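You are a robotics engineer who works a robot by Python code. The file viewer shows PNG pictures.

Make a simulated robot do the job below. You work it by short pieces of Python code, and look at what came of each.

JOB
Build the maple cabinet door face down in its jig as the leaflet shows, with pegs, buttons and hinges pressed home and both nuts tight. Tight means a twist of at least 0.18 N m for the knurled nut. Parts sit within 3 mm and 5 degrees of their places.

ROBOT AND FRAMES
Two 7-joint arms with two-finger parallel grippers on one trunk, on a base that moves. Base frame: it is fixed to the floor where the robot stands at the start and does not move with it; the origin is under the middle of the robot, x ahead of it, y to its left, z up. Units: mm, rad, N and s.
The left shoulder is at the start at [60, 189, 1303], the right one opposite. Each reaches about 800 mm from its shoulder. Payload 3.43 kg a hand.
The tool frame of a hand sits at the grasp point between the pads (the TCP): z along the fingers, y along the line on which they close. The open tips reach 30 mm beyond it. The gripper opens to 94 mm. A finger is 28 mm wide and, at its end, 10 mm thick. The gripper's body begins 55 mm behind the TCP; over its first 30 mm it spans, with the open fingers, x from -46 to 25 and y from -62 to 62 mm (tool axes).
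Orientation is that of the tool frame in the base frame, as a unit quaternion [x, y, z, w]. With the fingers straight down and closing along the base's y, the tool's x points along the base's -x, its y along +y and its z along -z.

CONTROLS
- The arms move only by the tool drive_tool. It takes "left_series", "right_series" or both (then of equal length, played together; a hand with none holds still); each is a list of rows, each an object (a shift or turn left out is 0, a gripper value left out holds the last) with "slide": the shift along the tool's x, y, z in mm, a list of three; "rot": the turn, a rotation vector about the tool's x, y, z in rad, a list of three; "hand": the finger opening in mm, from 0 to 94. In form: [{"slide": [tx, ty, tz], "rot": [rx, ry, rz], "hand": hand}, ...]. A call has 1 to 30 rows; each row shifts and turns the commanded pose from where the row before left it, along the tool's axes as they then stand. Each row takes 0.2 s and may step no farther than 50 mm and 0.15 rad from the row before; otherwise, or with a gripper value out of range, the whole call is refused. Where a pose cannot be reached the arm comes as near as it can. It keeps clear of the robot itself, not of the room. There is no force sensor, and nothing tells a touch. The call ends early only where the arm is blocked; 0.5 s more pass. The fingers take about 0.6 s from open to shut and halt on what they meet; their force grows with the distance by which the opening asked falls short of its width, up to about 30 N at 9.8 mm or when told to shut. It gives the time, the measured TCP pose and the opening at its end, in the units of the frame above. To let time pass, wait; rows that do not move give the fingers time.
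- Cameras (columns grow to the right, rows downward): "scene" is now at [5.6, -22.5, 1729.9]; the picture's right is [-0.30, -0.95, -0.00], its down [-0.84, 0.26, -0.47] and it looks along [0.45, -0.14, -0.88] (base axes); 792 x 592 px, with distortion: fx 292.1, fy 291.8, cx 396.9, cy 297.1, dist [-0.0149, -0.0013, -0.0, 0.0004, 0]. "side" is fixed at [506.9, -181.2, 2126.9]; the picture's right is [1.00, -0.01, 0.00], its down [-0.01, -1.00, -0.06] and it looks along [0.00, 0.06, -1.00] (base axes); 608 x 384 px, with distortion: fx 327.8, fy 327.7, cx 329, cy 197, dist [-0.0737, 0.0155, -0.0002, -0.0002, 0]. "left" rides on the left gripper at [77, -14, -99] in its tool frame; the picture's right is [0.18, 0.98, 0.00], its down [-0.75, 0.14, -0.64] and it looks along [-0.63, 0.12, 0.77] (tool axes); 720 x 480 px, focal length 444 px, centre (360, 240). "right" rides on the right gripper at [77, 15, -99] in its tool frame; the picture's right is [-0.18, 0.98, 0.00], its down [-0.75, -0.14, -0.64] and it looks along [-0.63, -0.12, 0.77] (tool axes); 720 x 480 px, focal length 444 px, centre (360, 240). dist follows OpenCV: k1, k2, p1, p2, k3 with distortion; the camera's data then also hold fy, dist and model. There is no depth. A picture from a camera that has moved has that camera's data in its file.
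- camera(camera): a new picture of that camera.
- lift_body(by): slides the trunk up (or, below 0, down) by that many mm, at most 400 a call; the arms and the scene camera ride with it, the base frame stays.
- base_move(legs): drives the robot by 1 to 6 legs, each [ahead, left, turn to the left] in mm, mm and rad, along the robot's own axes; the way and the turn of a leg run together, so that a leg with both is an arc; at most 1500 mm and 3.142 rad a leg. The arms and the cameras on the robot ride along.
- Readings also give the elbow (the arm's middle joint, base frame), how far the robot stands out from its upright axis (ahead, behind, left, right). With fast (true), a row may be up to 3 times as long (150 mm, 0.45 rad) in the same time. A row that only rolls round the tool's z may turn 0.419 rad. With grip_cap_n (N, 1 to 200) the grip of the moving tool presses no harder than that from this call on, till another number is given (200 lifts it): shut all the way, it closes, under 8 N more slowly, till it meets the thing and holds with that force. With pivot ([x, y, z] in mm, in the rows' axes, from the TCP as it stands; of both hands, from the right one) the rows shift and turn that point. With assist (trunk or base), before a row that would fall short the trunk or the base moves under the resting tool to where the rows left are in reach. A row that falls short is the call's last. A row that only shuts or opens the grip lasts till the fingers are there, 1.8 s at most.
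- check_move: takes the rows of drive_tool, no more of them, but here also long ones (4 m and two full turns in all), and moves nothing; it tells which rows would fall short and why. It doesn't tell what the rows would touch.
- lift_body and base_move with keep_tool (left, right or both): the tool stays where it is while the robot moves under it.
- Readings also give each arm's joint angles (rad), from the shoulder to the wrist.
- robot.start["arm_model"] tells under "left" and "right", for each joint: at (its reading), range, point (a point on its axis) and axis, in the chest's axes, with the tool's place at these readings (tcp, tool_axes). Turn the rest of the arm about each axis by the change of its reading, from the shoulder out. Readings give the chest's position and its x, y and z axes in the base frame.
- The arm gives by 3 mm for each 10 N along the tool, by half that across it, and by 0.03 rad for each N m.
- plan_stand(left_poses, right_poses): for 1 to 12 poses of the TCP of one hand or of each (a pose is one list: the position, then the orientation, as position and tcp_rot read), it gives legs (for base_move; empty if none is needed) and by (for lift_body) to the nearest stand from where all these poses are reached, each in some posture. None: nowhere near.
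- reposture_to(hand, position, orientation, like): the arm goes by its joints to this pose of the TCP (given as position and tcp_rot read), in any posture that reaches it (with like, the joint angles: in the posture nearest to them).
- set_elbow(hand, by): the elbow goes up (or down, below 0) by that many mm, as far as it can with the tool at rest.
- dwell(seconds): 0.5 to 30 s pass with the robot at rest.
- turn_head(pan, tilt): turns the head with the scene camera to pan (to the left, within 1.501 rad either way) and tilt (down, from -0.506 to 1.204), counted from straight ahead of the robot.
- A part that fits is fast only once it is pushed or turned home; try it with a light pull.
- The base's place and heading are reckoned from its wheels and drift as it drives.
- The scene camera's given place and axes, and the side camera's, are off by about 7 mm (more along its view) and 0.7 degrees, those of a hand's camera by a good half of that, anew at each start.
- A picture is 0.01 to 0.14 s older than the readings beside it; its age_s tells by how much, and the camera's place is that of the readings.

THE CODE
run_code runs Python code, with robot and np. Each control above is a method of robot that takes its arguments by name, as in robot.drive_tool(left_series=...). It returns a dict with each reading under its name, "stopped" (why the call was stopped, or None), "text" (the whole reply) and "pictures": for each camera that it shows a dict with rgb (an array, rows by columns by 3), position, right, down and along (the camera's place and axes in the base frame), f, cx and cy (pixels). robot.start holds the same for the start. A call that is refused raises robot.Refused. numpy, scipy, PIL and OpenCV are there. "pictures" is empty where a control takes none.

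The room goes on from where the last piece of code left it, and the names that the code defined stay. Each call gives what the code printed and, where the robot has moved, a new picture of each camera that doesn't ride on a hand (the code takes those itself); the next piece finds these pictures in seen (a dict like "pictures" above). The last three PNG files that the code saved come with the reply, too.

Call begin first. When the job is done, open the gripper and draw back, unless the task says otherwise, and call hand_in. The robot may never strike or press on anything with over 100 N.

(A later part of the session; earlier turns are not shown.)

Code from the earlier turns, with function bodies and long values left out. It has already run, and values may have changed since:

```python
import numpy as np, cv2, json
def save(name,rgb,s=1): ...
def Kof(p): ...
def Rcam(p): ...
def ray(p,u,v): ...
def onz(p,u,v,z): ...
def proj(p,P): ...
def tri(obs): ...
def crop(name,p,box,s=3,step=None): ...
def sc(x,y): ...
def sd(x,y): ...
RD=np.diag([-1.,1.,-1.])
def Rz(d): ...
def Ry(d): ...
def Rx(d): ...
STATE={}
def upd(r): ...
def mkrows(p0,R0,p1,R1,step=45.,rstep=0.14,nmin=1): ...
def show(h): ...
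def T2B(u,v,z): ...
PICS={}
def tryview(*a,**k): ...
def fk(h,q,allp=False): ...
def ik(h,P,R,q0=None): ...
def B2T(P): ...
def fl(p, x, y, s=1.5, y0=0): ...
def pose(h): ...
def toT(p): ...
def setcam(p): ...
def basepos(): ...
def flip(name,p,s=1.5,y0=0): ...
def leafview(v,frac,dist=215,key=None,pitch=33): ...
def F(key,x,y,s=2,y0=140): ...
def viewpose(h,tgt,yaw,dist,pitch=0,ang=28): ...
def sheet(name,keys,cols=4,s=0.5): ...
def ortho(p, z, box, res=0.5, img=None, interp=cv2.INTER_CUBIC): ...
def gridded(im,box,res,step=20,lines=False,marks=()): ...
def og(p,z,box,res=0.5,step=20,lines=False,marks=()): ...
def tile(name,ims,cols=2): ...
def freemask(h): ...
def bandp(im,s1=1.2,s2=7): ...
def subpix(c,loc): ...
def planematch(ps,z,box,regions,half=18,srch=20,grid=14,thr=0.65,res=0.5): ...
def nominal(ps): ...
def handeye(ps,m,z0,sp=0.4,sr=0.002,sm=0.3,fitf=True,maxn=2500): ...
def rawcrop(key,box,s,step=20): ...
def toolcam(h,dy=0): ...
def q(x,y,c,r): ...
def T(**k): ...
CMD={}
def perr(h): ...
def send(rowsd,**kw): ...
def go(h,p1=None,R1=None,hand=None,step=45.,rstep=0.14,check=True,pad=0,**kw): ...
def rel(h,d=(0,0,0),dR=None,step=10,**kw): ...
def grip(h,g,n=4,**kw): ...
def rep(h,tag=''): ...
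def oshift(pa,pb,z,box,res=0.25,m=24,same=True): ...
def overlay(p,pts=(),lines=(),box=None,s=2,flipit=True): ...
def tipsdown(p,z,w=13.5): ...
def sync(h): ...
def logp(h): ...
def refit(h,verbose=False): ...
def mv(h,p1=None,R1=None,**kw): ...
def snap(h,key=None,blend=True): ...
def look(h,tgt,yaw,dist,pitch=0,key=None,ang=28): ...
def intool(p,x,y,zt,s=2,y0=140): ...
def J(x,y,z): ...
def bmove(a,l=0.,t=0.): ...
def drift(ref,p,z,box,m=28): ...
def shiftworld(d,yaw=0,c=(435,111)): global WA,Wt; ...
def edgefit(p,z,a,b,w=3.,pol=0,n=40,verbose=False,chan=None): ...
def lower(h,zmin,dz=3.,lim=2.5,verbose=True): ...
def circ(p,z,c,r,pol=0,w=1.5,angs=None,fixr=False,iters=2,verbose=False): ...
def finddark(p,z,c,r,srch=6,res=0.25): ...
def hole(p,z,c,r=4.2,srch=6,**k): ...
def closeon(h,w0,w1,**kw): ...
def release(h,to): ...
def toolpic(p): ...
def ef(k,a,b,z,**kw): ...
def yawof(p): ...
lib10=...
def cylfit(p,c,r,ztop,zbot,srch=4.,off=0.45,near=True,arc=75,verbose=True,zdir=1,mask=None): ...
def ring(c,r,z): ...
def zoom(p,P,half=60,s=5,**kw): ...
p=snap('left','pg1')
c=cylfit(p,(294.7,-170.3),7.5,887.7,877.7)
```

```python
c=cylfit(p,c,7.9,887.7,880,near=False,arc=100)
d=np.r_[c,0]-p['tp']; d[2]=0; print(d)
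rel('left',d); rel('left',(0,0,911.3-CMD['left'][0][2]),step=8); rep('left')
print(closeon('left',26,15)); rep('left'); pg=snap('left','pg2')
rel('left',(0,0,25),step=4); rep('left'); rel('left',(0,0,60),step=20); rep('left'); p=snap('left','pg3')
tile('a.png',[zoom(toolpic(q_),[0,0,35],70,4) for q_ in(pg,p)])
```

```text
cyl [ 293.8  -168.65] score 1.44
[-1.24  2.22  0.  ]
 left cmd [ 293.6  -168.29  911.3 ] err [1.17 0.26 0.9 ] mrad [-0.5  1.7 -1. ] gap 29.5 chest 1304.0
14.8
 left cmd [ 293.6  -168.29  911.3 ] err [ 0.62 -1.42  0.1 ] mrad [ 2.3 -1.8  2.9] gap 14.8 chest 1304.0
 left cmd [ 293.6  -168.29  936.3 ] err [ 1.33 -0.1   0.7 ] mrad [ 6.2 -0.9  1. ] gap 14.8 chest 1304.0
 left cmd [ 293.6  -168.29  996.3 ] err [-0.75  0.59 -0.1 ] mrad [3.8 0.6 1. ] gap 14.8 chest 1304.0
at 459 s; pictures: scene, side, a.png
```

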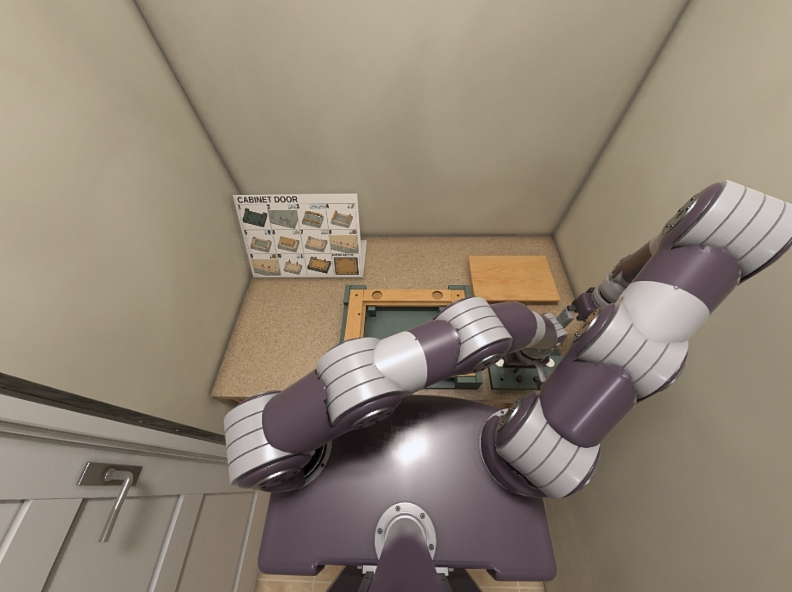

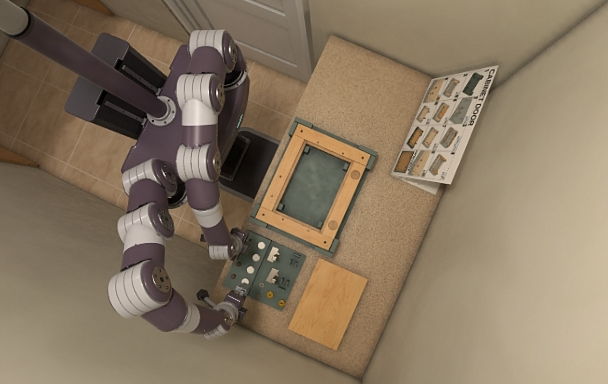

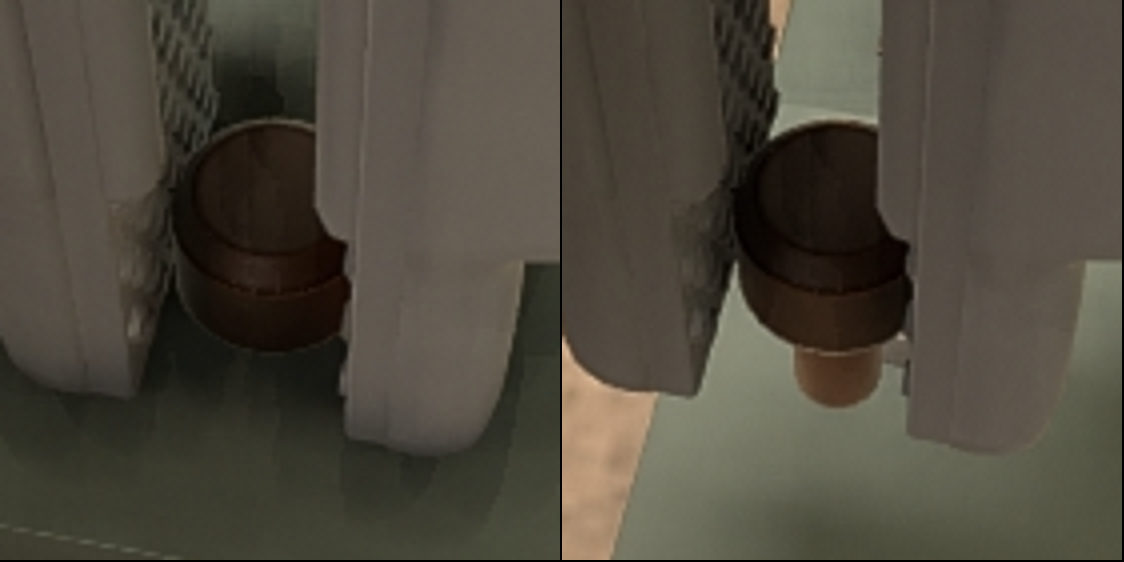

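```python
tp_=toolpic(p); zr=pg['tp'][2]-887.2; print(zr)
c,r,e=circ(tp_,zr,(0,0),7.9,w=1.2,angs=np.r_[-40:100:5,160:215:5],verbose=True)
c2,r2,e=circ(tp_,zr-2.2,(0,0),5.7,w=1.2,angs=np.r_[-20:200:5],verbose=True)
for zz in (46,48,50,52): print(zz,circ(tp_,zz,onz(tp_,*(proj(tp_,[0,0,50])[0]),zz),3.5,w=1.5,angs=np.r_[-70:60:5])[:2])
mv('left',[400,100,1010],RD); mv('left',[556.4,280,1010],RD); mv('left',[556.4,280,998],RD,step=8,pad=1); rep('left')
p=snap('left','pg4'); hc=hole(p,930.4,(556.4,280),r=4.35,verbose=True)[0]
tile('a.png',[zoom(tp_,[0,0,35],70,4,lines=[ring(c,r,zr),ring(c2,r2,zr-2.2),ring(c,3.8,50)]),zoom(p,[*hc,940],70,4,lines=[ring(hc,4.35,930.4)])])
```

```text
24.149999999999864
circle [0.15 0.12] r 7.89 med 0.05
circle [-0.29 -0.05] r 5.99 med 0.13
46 (array([ 2.16, -0.39]), np.float64(3.6627525605790767))
48 (array([ 1.09, -0.16]), np.float64(3.7410720059259703))
50 (array([0.04, 0.08]), np.float64(3.7982666468293966))
52 (array([-0.95,  0.27]), np.float64(3.8060332179407546))
 left cmd [556.56 280.09 998.15] err [0.83 0.57 0.55] mrad [-0.1  0.2 -0.1] gap 14.8 chest 1303.8
circle [555.48 280.77] r 4.44 med 0.04
at 465 s; pictures: scene, side, a.png
```

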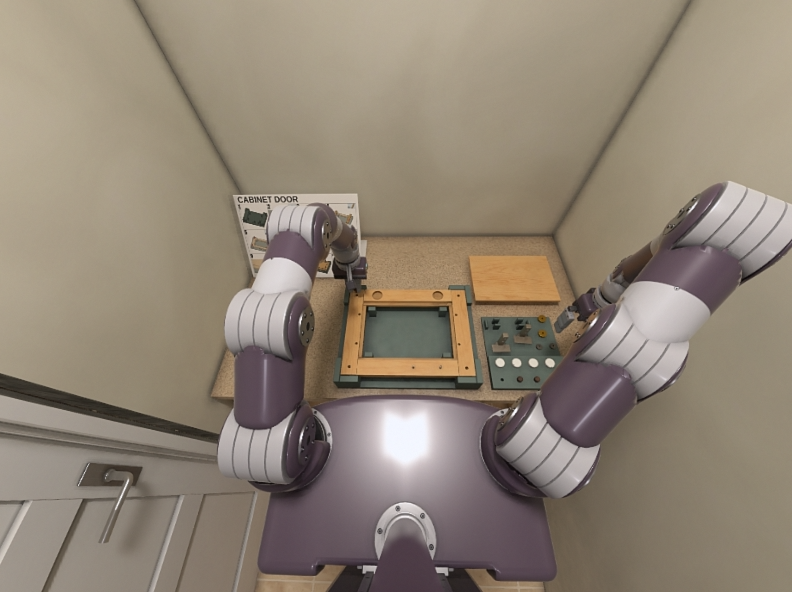

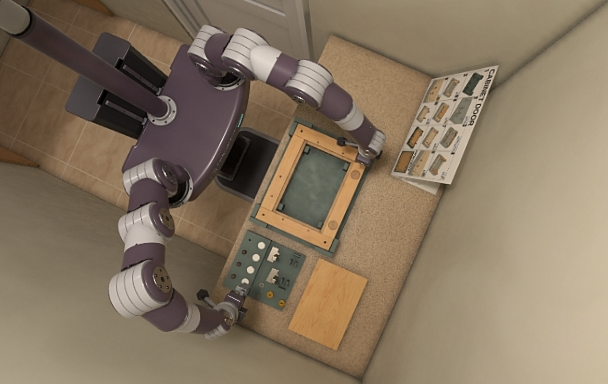

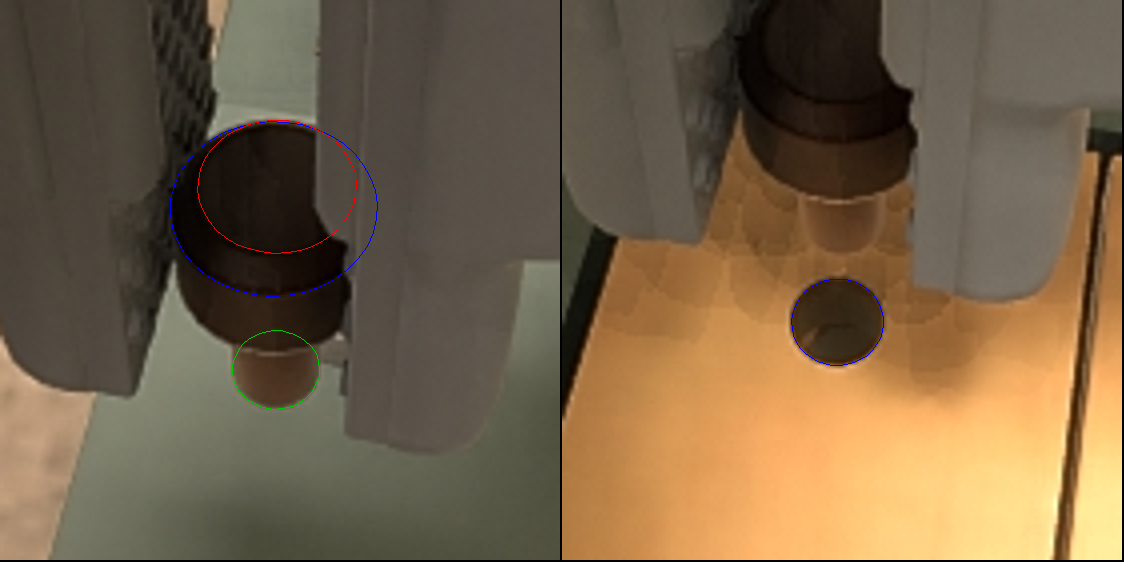

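```python
def neararc(p,c,half=95):
    d=np.array(p['position'][:2])-np.array(c[:2]);a=np.degrees(np.arctan2(d[1],d[0]));return a+np.arange(-half,half+1,5.)
def offs(p,hc,ax,zt):
    "what to add to the hand's place so that the held axis (tool xy at depth zt) is over hc"
    a=p['tp']+p['tR']@np.array([ax[0],ax[1],zt]);return np.r_[np.array(hc[:2])-a[:2],0]
ax=(0.1,0.1)
d=offs(p,hc,ax,51); print(d)
rel('left',d+[0,0,-7],step=4); p=snap('left'); hc=circ(p,930.4,hc,4.4,pol=1,w=1.8,angs=neararc(p,hc,110),fixr=True,verbose=True)[0]; d=offs(p,hc,ax,51); print(d)
z1=zoom(p,[*hc,940],60,4,lines=[ring(hc,4.4,930.4)])
rel('left',d+[0,0,-6],step=4); p=snap('left'); hc=circ(p,930.4,hc,4.4,pol=1,w=1.5,angs=neararc(p,hc,80),fixr=True,verbose=True)[0]; d=offs(p,hc,ax,51); print(d)
z2=zoom(p,[*hc,940],60,4,lines=[ring(hc,4.4,930.4)]); rep('left')
tile('a.png',[z1,z2])
```

```text
[-1.4   0.29  0.  ]
circle [555.67 280.26] r 4.40 med 0.03
[0.41 0.15 0.  ]
circle [555.3  280.23] r 4.40 med 0.03
[-0.34 -0.06  0.  ]
 left cmd [555.57 280.53 985.15] err [ 0.33 -0.67  0.55] mrad [-0.1  0.2 -0.1] gap 14.8 chest 1303.8
at 466 s; pictures: scene, side, a.png
```

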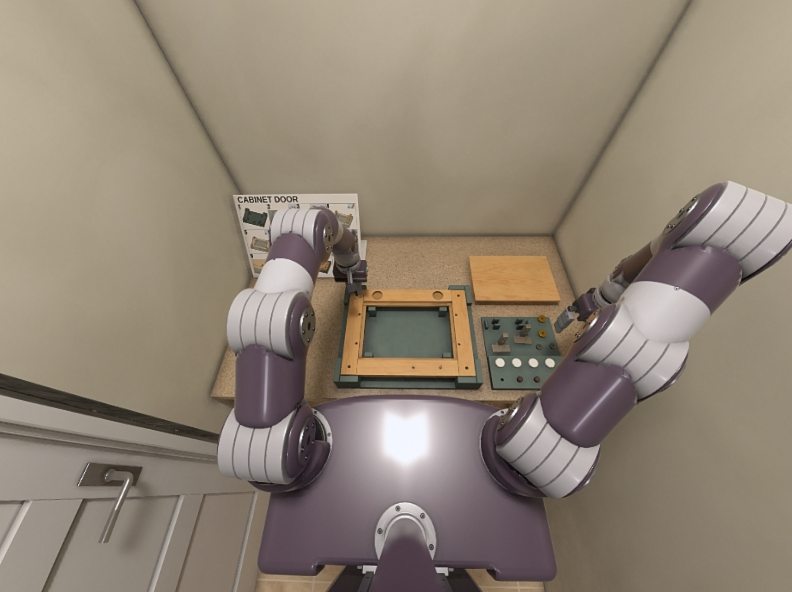

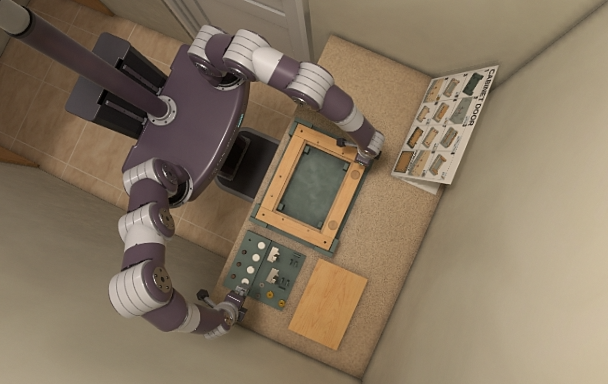

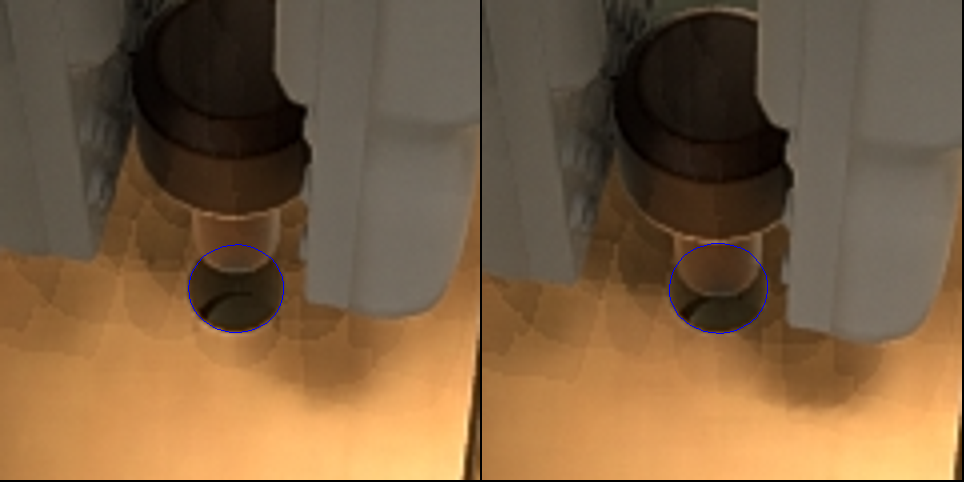

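```python
rel('left',(-0.15,0,-2))
print(lower('left',960,dz=2,lim=4))
p=snap('left'); tile('a.png',[zoom(toolpic(p),[0,0,35],70,5)],1)
```

```text
z cmd 981.1 meas 981.9 [-0.38  0.48] [-1.  2. -0.] 14.8
  z cmd 979.1 meas 980.2 [ 0.67 -0.13] [-0.  0. -0.] 14.8
  z cmd 977.1 meas 978.7 [ 0.32 -0.08] [-3.  2. -0.] 14.8
  z cmd 975.1 meas 976.6 [ 0.18 -0.25] [-2. -2.  2.] 14.8
  z cmd 973.1 meas 975.3 [-0.48  0.22] [-1. -4.  2.] 14.8
  z cmd 971.1 meas 974.0 [-0.05 -0.47] [-2. -2.  2.] 14.8
  z cmd 969.1 meas 970.1 [-1.12 -0.08] [-2. -0.  2.] 14.8
  z cmd 967.1 meas 969.6 [ 0.03 -0.65] [-2. -0.  2.] 14.8
  z cmd 965.1 meas 969.2 [-0.44 -1.31] [-2. -0.  2.] 14.8
True
at 472 s; pictures: scene, side, a.png
```

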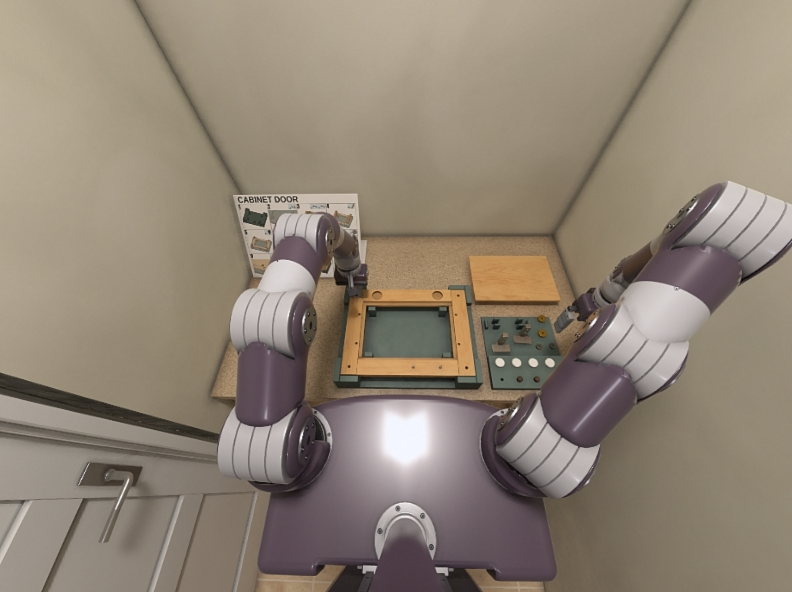

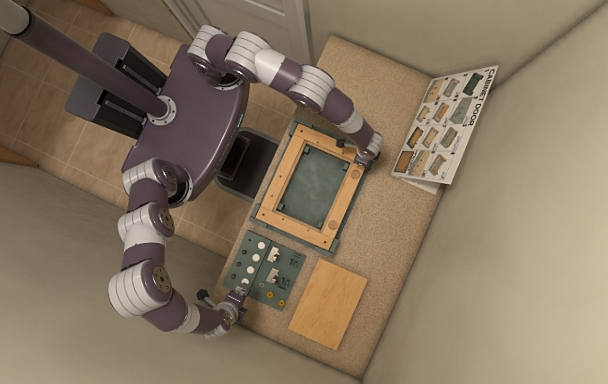

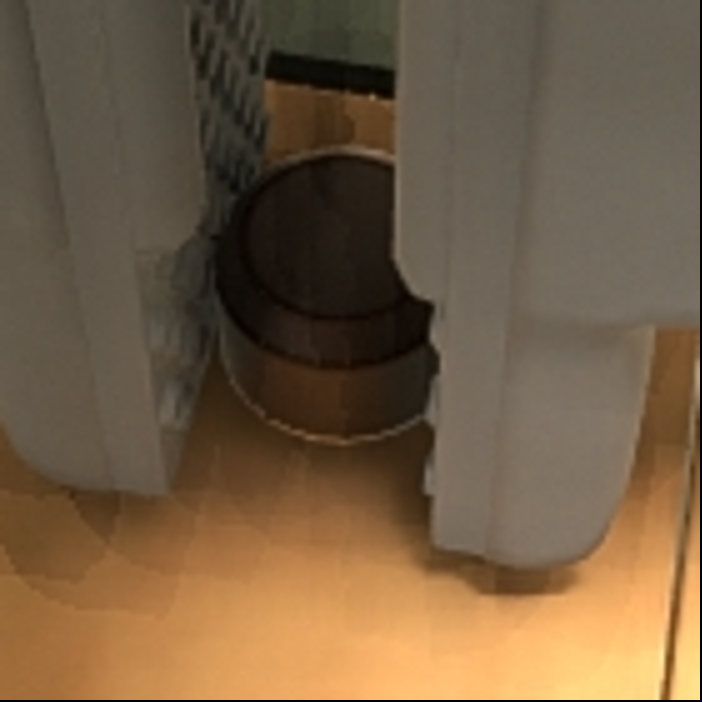

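```python
print(lower('left',950,dz=2,lim=11.5))
p=snap('left'); tile('a.png',[zoom(toolpic(p),[0,0,35],70,5)],1)
c,r,e=circ(toolpic(p),zr,(0,0),7.9,w=1.8,angs=np.r_[-40:100:5,160:215:5],verbose=True)
```

```text
z cmd 963.1 meas 969.5 [-0.03  0.2 ] [-2. -0.  2.] 14.8
  z cmd 961.1 meas 965.3 [ 0.61 -0.71] [-1.  2. -0.] 14.8
  z cmd 959.1 meas 963.6 [ 0.04 -0.43] [-0.  0. -0.] 14.8
  z cmd 957.1 meas 963.6 [ 0.04 -0.43] [-0.  0. -0.] 14.8
  z cmd 955.1 meas 963.6 [ 0.04 -0.43] [-0.  0. -0.] 14.8
  z cmd 953.1 meas 963.6 [ 0.04 -0.43] [-0.  0. -0.] 14.8
  z cmd 951.1 meas 963.6 [ 0.04 -0.43] [-0.  0. -0.] 14.8
True
circle [0.26 0.16] r 7.80 med 0.04
at 475 s; pictures: scene, side, a.png
```

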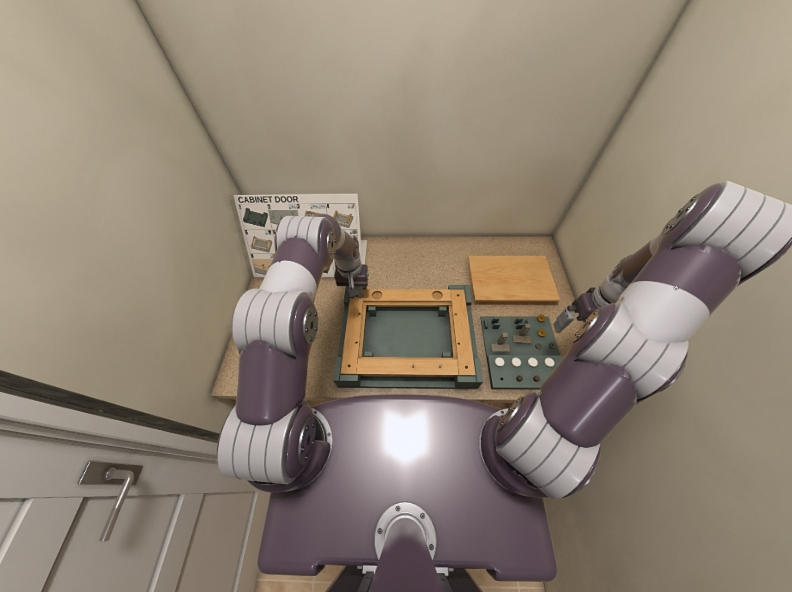

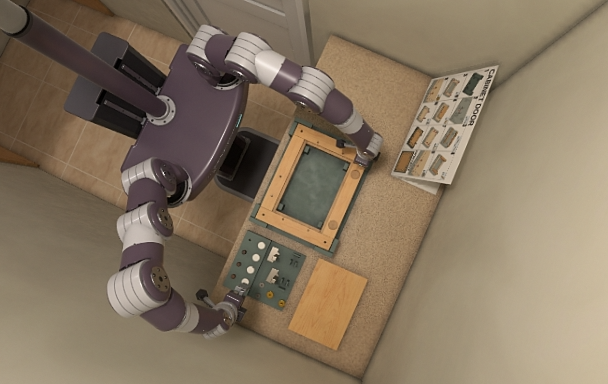

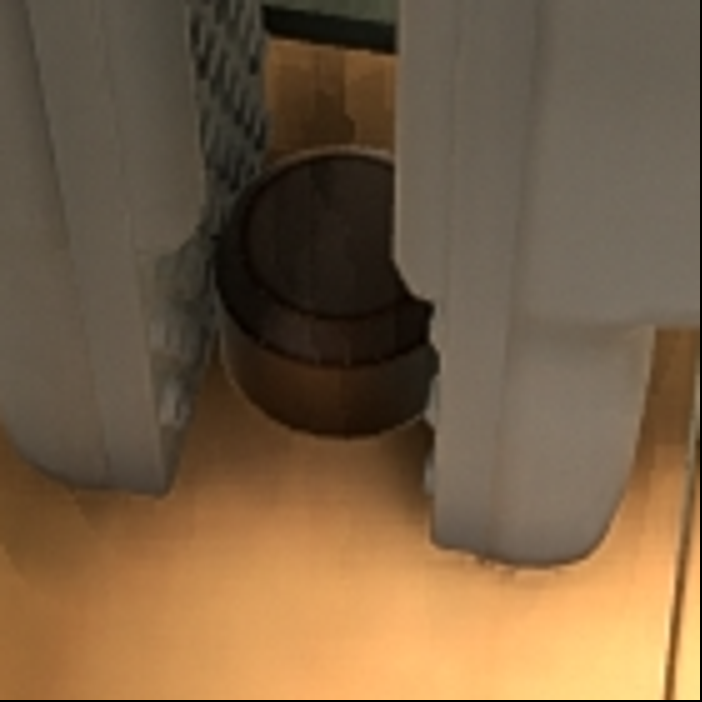

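```python
def unload(h):
    e=perr(h)[0]; rel(h,(0,0,e[2]-0.3),step=4)
def toppress(h,zstart,lim=10.5,zmin=None):
    "shut fingertips on a head; returns the heights read while pressing"
    go(h,[*CMD[h][0][:2],zstart],step=10,check=False); grip(h,0,n=4); zs=[]
    while True:
        rel(h,(0,0,-3),step=3); e=perr(h)[0]; zs.append((round(pose(h)[0][2],1),round(e[2],1)))
        if e[2]>lim-1.5 or len(zs)>14: break
    print('press (z, lag):',[(float(a),float(b)) for a,b in zs]); unload(h); rel(h,(0,0,30),step=15); return zs[-1][0]
unload('left'); release('left',30)
toppress('left',981)
grip('left',60); p=look('left',(556,280,935),-10,190,key='pgA'); tile('a.png',[zoom(p,[556,280,935],70,5)],1)
```

```text
press (z, lag): [(978.1, 0.1), (975.4, 0.4), (975.3, 3.3), (975.1, 6.1), (975.1, 9.1)]
at 486 s; pictures: scene, side, a.png
```

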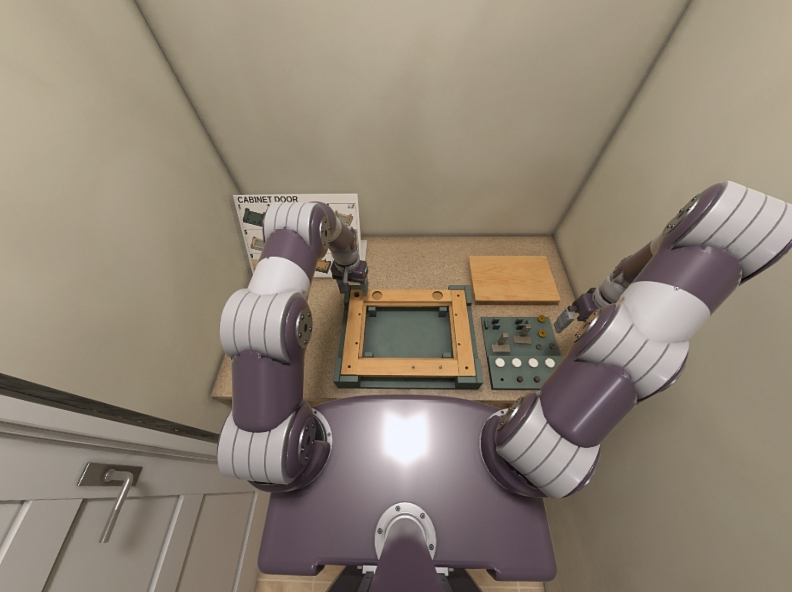

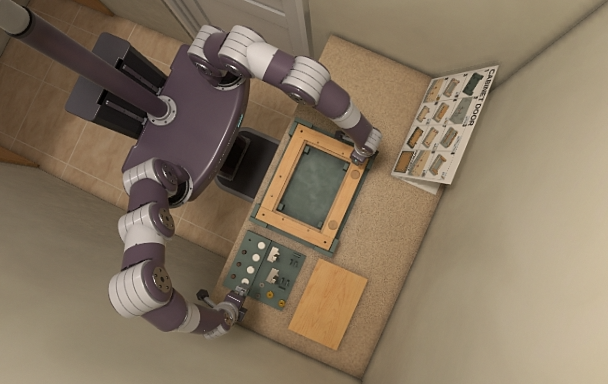

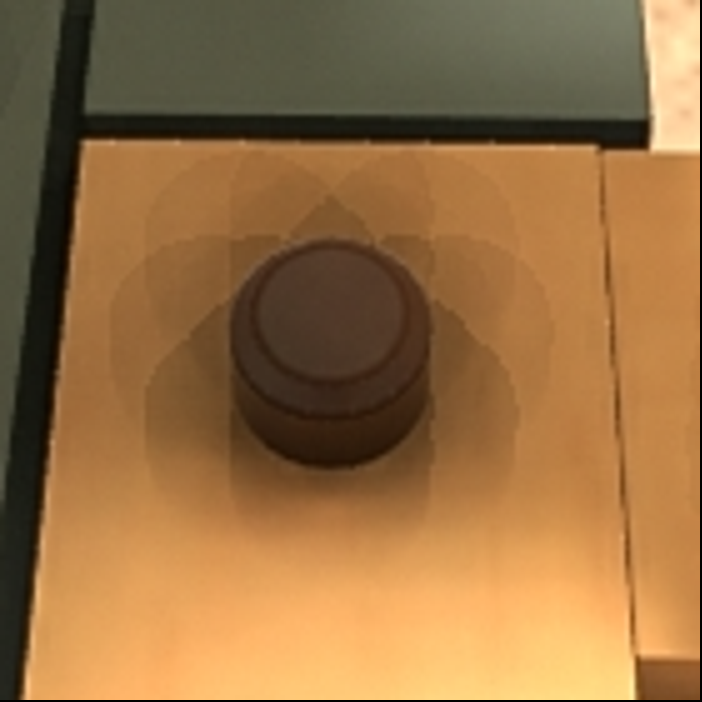

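```python
p=PICS['pgA']
A,B=edgefit(p,930.4,(578.5,298),(578.5,262),w=2,verbose=True,pol=-1)
cb=circ(p,930.4,(555.8,280.3),7.9,pol=1,w=1.5,angs=neararc(p,(556,280),70),fixr=True,verbose=True)[0]
print('rim centre to rail end',(A[0]+B[0])/2-cb[0],'(22.5 if on the wood)')
mv('left',[420,420,1070],RD)
def pickround(h,c0,r,zrim,zg,yaw=0,open_=None,hover=24,zsafe=1000,lift=25):
    R=Rz(yaw)@RD;open_=open_ or 2*r+14
    mv(h,[*c0,zsafe],R,hand=open_); mv(h,[*c0,zg+hover],R,step=20,pad=1)
    p=snap(h,'pk1'); c=cylfit(p,c0,r,zrim,zrim-8,near=False,arc=100,srch=5)
    z1=zoom(p,[*c,zrim],60,4,lines=[ring(c,r,zrim)])
    d=np.r_[c,0]-p['tp']; d[2]=0; print('pick corr',d); assert np.linalg.norm(d)<5
    rel(h,d+[0,0,-8],step=8); rel(h,(0,0,zg-CMD[h][0][2]),step=8); 
    g=closeon(h,open_-4,2*r); pg=snap(h,'pk2'); rep(h,'grasp'); assert 2*r-3.6<g<2*r+1
    rel(h,(0,0,lift),step=4); rel(h,(0,0,zsafe-CMD[h][0][2]),step=20); assert 2*r-3.6<STATE[h+'_finger_gap']
    p=snap(h,'pk3'); return z1,pg['tp'][2]-zrim,p
z1,zr,p=pickround('right',(294.7,-220),7.9,887.2,911.6)
tp_=toolpic(p); c,r,e=circ(tp_,zr,(0,0),7.9,w=1.5,angs=np.r_[-100:40:5,145:200:5],verbose=True)
ct=circ(tp_,zr+25.8,c,3.8,w=1.2,angs=np.r_[-60:70:5],fixr=True,verbose=True)[0]
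tile('a.png',[z1,zoom(tp_,[0,0,35],60,4,lines=[ring(c,r,zr),ring(ct,3.8,zr+25.8)])])
```

```text
edge [578.22 298.  ] [578.18 262.  ] ang -90.07 inl 40 rms 0.03
circle [555.44 281.07] r 7.90 med 0.04
rim centre to rail end 22.7605513212427 (22.5 if on the wood)
cyl [ 293.85 -219.  ] score 1.25
pick corr [0.02 0.59 0.  ]
grasp right cmd [ 294.41 -219.24  911.6 ] err [-0.38  0.89  0.4 ] mrad [-0.8  2.5  5.6] gap 14.6 chest 1303.6
circle [-0.76 -0.15] r 7.84 med 0.04
circle [-0.94 -0.04] r 3.80 med 0.02
at 497 s; pictures: scene, side, a.png
```

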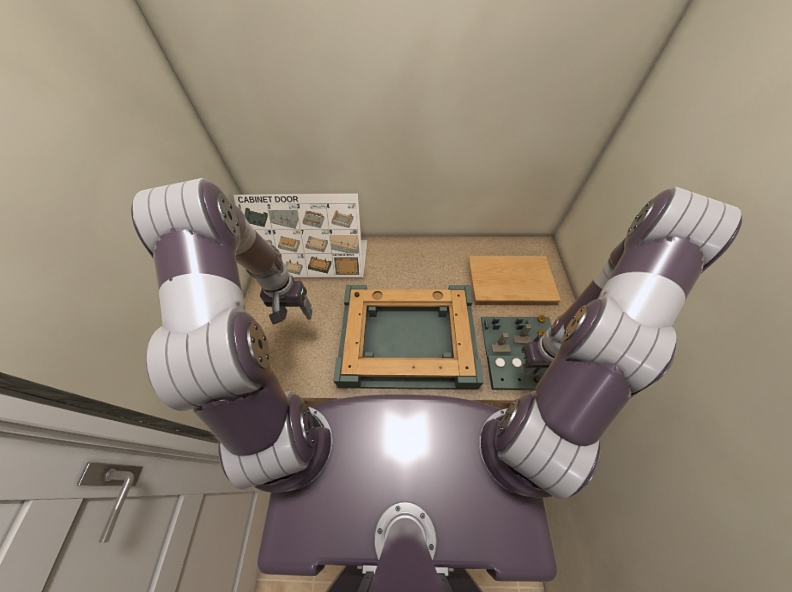

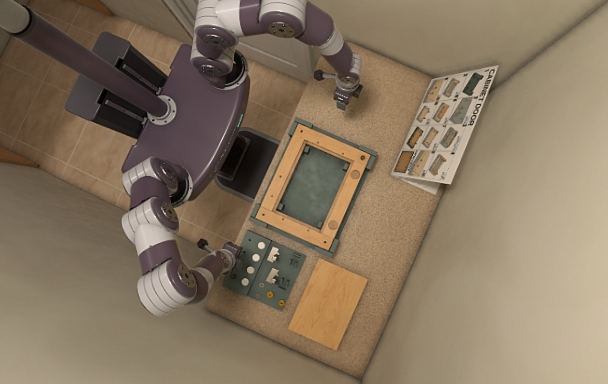

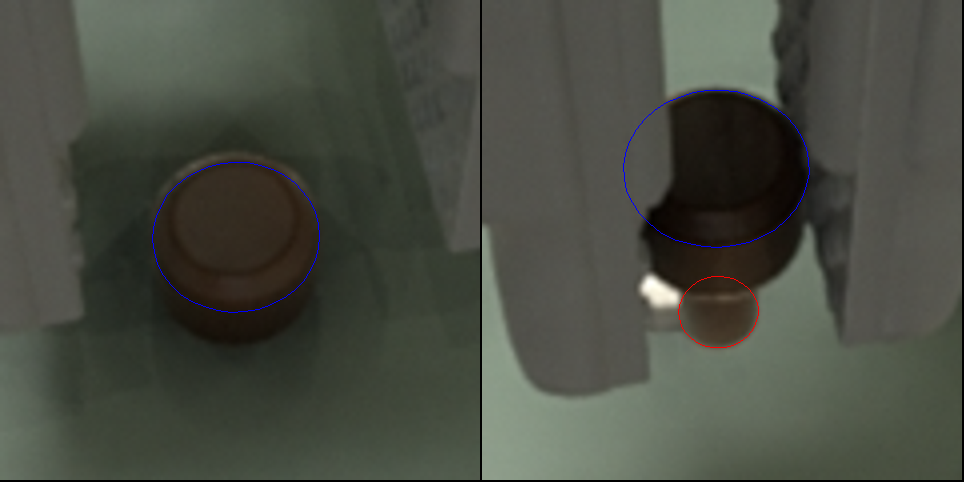

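```python
def align(h,h0,r,zs,ax,ztip,yaw=0,gaps=(17,10,4),zsafe=1005):
    R=Rz(yaw)@RD; mv(h,[*h0,max(zsafe,zs+ztip+gaps[0])],R); mv(h,[*h0,zs+ztip+gaps[0]],R,step=8,pad=1)
    p=snap(h); hc,rr,e=hole(p,zs,h0,r=r,srch=5,verbose=True); assert abs(rr-r)<0.6 and e<0.2
    ims=[zoom(p,[*hc,zs+8],55,4,lines=[ring(hc,r,zs)])]
    for k in range(1,len(gaps)):
        d=offs(p,hc,ax,ztip); print(' off',d[:2]); assert np.linalg.norm(d)<5
        rel(h,d*(1 if k==1 else .8)+[0,0,gaps[k]-gaps[k-1]],step=4); p=snap(h)
        hc,_,e=circ(p,zs,hc,r,pol=1,w=1.8,angs=neararc(p,hc,105 if gaps[k]>7 else 80),fixr=True)
        ims.append(zoom(p,[*hc,zs+8],55,4,lines=[ring(hc,r,zs)]))
    d=offs(p,hc,ax,ztip); print(' final off',d[:2],'fit',round(e,2)); return d,ims
d,ims=align('right',(310.1,280),4.4,930.4,(ct+c)/2,zr+26.8,yaw=40); show('right'); tile('a.png',ims,3)
```

```text
circle [311.5 278.1] r 4.38 med 0.04
 off [-0.19 -2.69]
 off [0.28 0.72]
 final off [-1.25  0.32] fit 0.21
right p [310.81 279.3  984.6 ] z [-0.004, -0.0, -1.0] y [-0.646, 0.764, 0.003] gap 14.6 q [-0.979, 1.038, -0.012, 1.761, 0.003, 0.353, 0.283] elb [289.9, 52.3, 1434.7] chest z 1299.1
at 503 s; pictures: scene, side, a.png
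```

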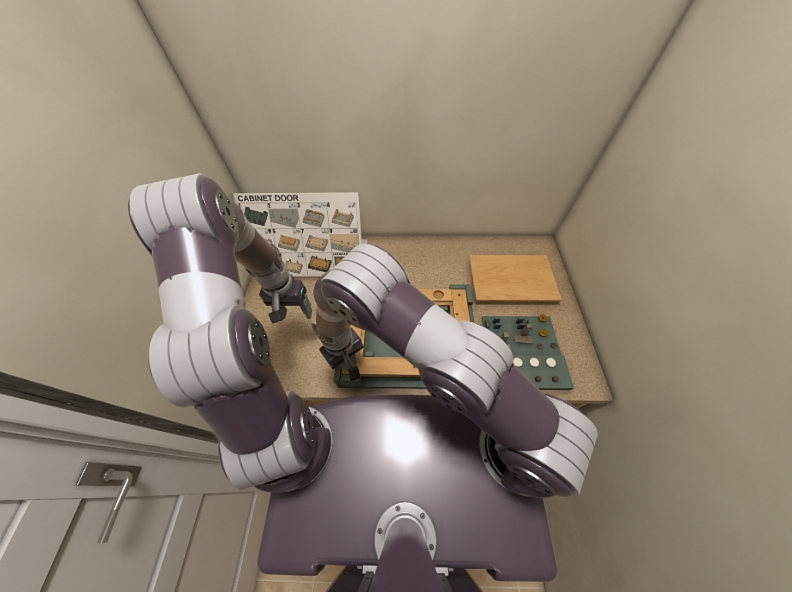

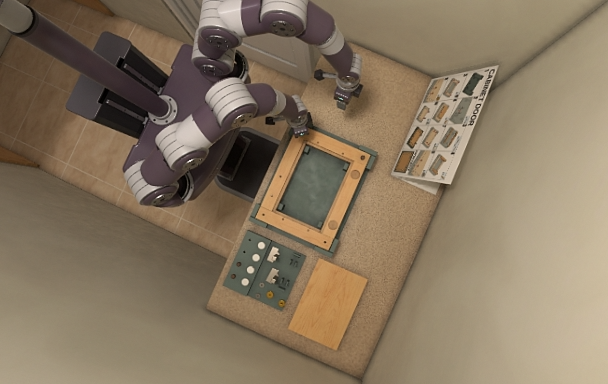

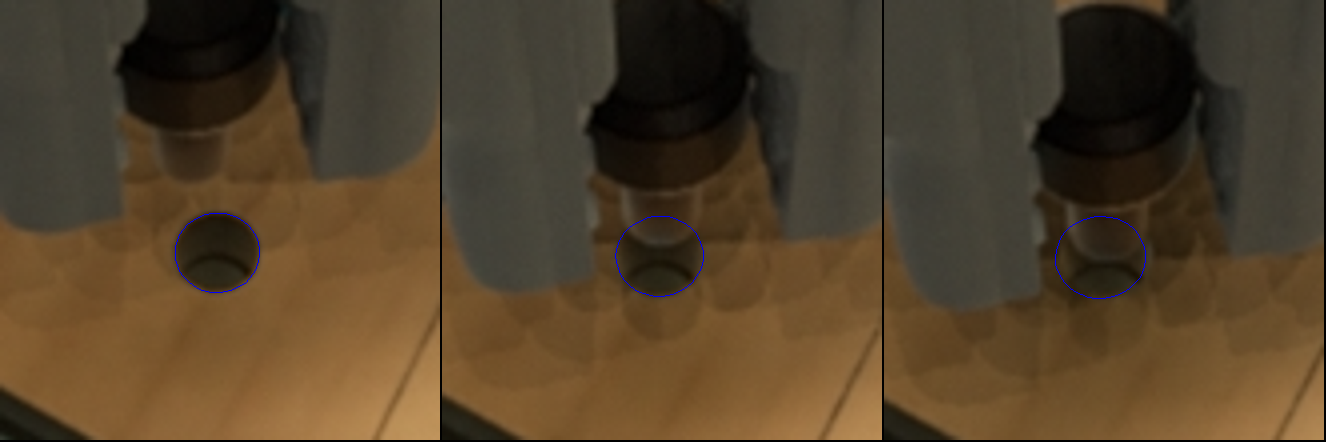

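```python
rel('right',(-0.4,-0.3,-1))
hit=lower('right',972,dz=2,lim=3.5); print(hit)
if not hit: print(lower('right',950,dz=2,lim=10))
p=snap('right'); tile('a.png',[zoom(toolpic(p),[0,0,35],70,5)],1)
```

```text
z cmd 983.6 meas 983.0 [-0.43  1.8 ] [-3.  3.  4.] 14.6
  z cmd 981.6 meas 980.7 [ 1.21 -0.09] [-3.  3.  4.] 14.6
  z cmd 979.6 meas 979.3 [-0.82  0.96] [-3.  3.  4.] 14.6
  z cmd 977.6 meas 978.5 [0.11 1.82] [-3.  3.  4.] 14.6
  z cmd 975.6 meas 976.5 [0.21 0.88] [-2.  1.  4.] 14.6
  z cmd 973.6 meas 974.1 [-0.5  -0.22] [-3. -2.  4.] 14.6
  z cmd 972.0 meas 972.9 [-0.14 -0.27] [-2.  1.  4.] 14.6
False
  z cmd 970.0 meas 970.8 [-0.46 -0.53] [-2.  1.  2.] 14.6
  z cmd 968.0 meas 969.5 [-0.3   0.31] [-2.  1.  2.] 14.6
  z cmd 966.0 meas 969.3 [-0.62 -1.38] [-2.  1.  2.] 14.6
  z cmd 964.0 meas 967.8 [-0.1   1.07] [-2.  1.  2.] 14.6
  z cmd 962.0 meas 964.0 [0.33 0.38] [-2.  1.  2.] 14.5
  z cmd 960.0 meas 963.3 [-0.64  0.82] [-1. -0.  2.] 14.5
  z cmd 958.0 meas 963.3 [-0.64  0.82] [-1. -0.  2.] 14.6
  z cmd 956.0 meas 963.3 [-0.64  0.82] [-1. -0.  2.] 14.6
  z cmd 954.0 meas 963.3 [-0.64  0.82] [-1. -0.  2.] 14.6
  z cmd 952.0 meas 963.3 [-0.64  0.82] [-1. -0.  2.] 14.6
True
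at 511 s; pictures: scene, side, a.png
```

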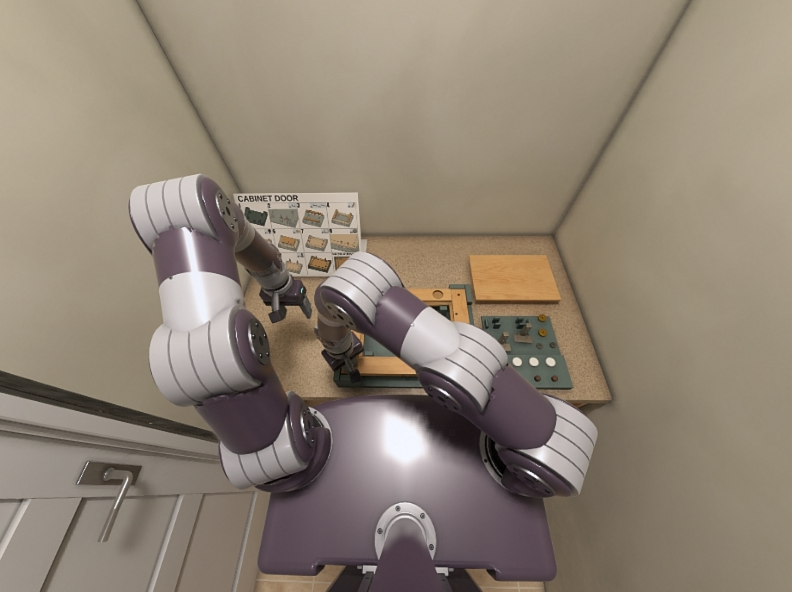

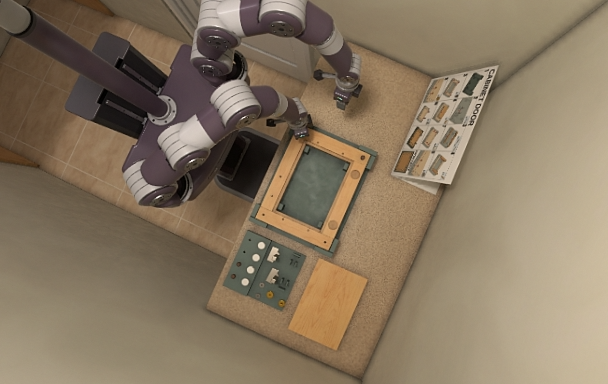

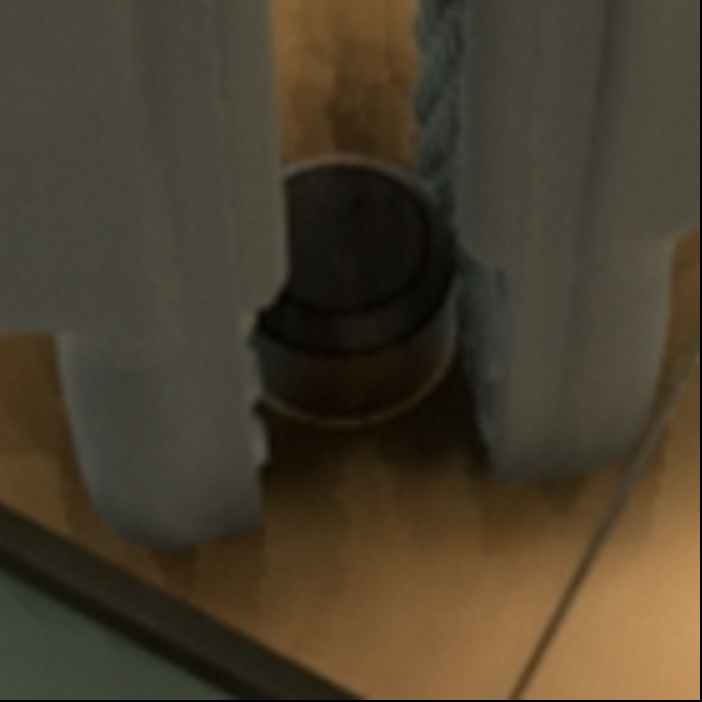

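```python
unload('right'); release('right',30); toppress('right',981)
def getpeg(v):
    z1,zr,p=pickround('right',(294.7,v),7.9,887.2,911.6)
    tp_=toolpic(p); c,r,e=circ(tp_,zr,(0,0),7.9,w=1.5,angs=np.r_[-100:40:5,145:200:5],verbose=True)
    ct=circ(tp_,zr+25.8,c,3.8,w=1.2,angs=np.r_[-60:70:5],fixr=True,verbose=True)[0]
    return (c+ct)/2,zr,[z1,zoom(tp_,[0,0,35],55,4,lines=[ring(c,r,zr),ring(ct,3.8,zr+25.8)])]
mv('right',[330,50,1010],RD)
ax,zr,im0=getpeg(-269.3)
d,ims=align('right',(312,-55),4.4,930.4,ax,zr+26.8,yaw=0); tile('a.png',im0+ims,3)
```

```text
press (z, lag): [(978.0, 0.0), (975.0, 0.0), (974.9, 2.9), (974.6, 5.6), (974.5, 8.5), (974.5, 11.5)]
cyl [ 294.65 -268.65] score 1.16
pick corr [-0.05  0.14  0.  ]
grasp right cmd [ 294.63 -269.    911.6 ] err [-0.79  1.04  0.5 ] mrad [-1.4  3.5 -2.1] gap 14.7 chest 1302.6
circle [ 0.05 -0.1 ] r 7.86 med 0.04
circle [-0.27 -0.09] r 3.80 med 0.04
circle [310.24 -56.9 ] r 4.31 med 0.04
 off [-1.27 -2.39]
 off [-0.28 -0.52]
 final off [ 0.29 -0.21] fit 0.19
at 536 s; pictures: scene, side, a.png
```

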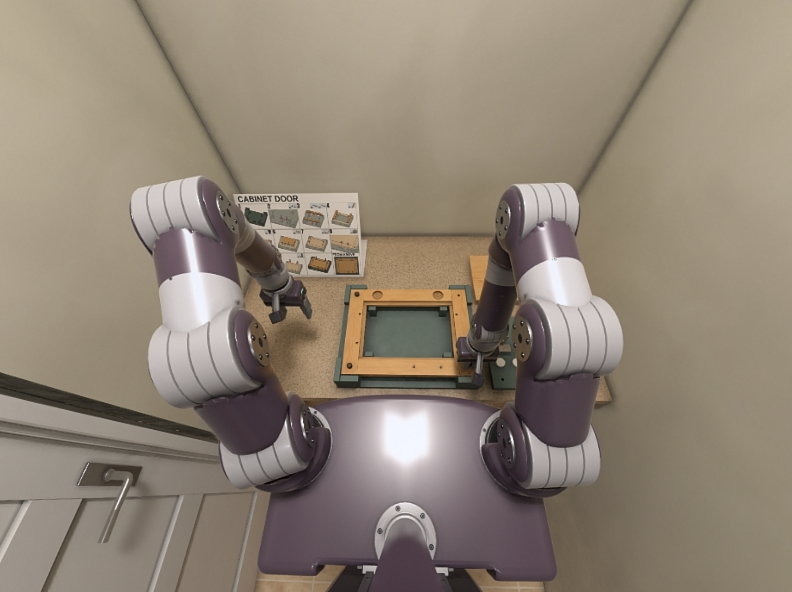

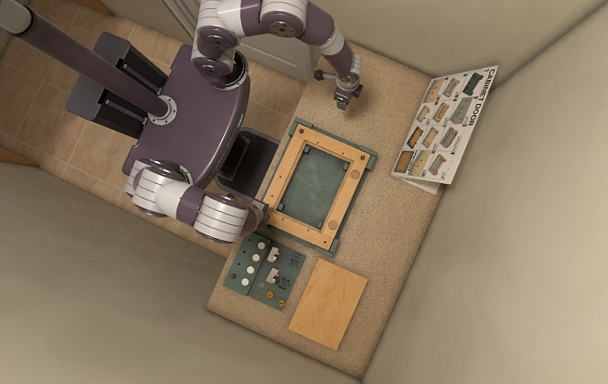

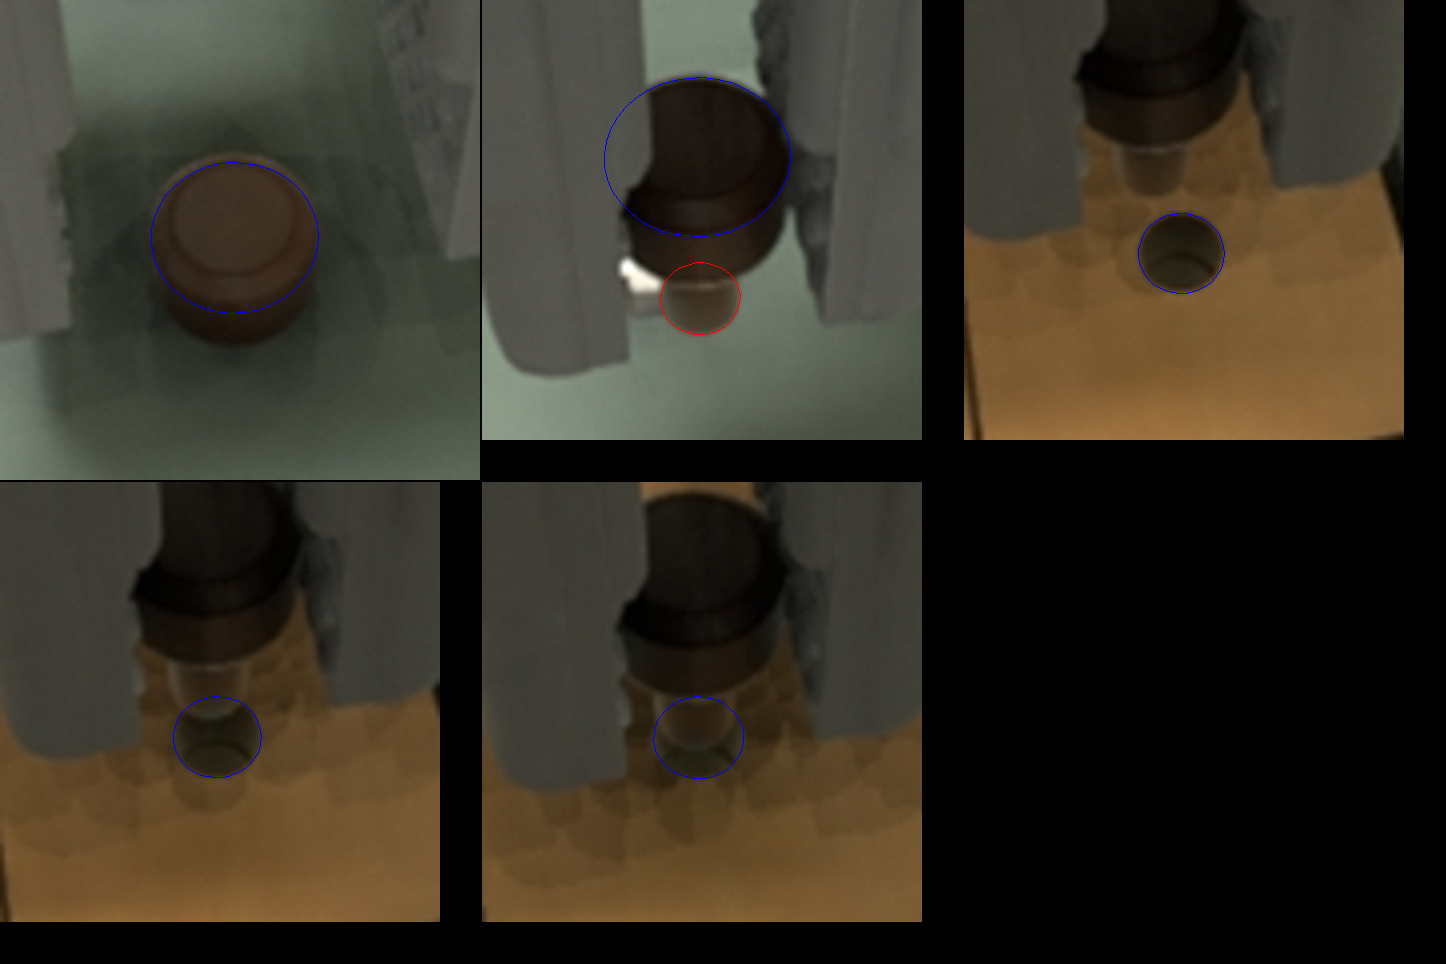

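```python
def pushin(h,zfree,zmin,lim=10,dz=2):
    zs=[]
    while CMD[h][0][2]>zmin:
        rel(h,(0,0,-dz),step=3); e,r=perr(h); z=pose(h)[0][2]; zs.append((float(round(z,1)),float(round(e[2],1))))
        if (z>zfree and e[2]>3.5) or e[2]>lim: break
    print('push (z, lag):',zs); return z
rel('right',d*0.6); z=pushin('right',972,948); assert z<965
unload('right'); release('right',30); toppress('right',981)
ax,zr,im0=getpeg(-319)
d,ims=align('right',(555.5,-56.5),4.4,930.4,ax,zr+26.8,yaw=0); tile('a.png',im0[1:]+ims,4)
```

```text
push (z, lag): [(983.5, -0.3), (981.1, -0.7), (980.9, 1.1), (979.0, 1.2), (977.4, 1.6), (976.4, 2.6), (972.7, 0.9), (972.0, 2.2), (970.1, 2.3), (968.8, 3.0), (967.7, 3.9), (964.6, 2.8), (964.3, 4.5), (964.3, 6.5), (964.3, 8.5), (964.3, 10.5)]
press (z, lag): [(979.1, 1.1), (976.1, 1.1), (974.3, 2.3), (974.2, 5.2), (974.1, 8.1), (974.0, 11.0)]
cyl [ 295.6 -319.2] score 1.19
pick corr [ 0.19 -0.1   0.  ]
grasp right cmd [ 295.08 -319.13  911.6 ] err [ 0.84 -0.27 -1.  ] mrad [1.6 2.  1.4] gap 14.7 chest 1304.2
circle [0.87 0.03] r 7.80 med 0.04
circle [ 0.49 -0.08] r 3.80 med 0.04
circle [556.98 -55.32] r 4.33 med 0.04
 off [ 2.02 -0.63]
 off [-0.78  0.63]
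 final off [-0.96  0.08] fit 0.05
at 571 s; pictures: scene, side, a.png
```

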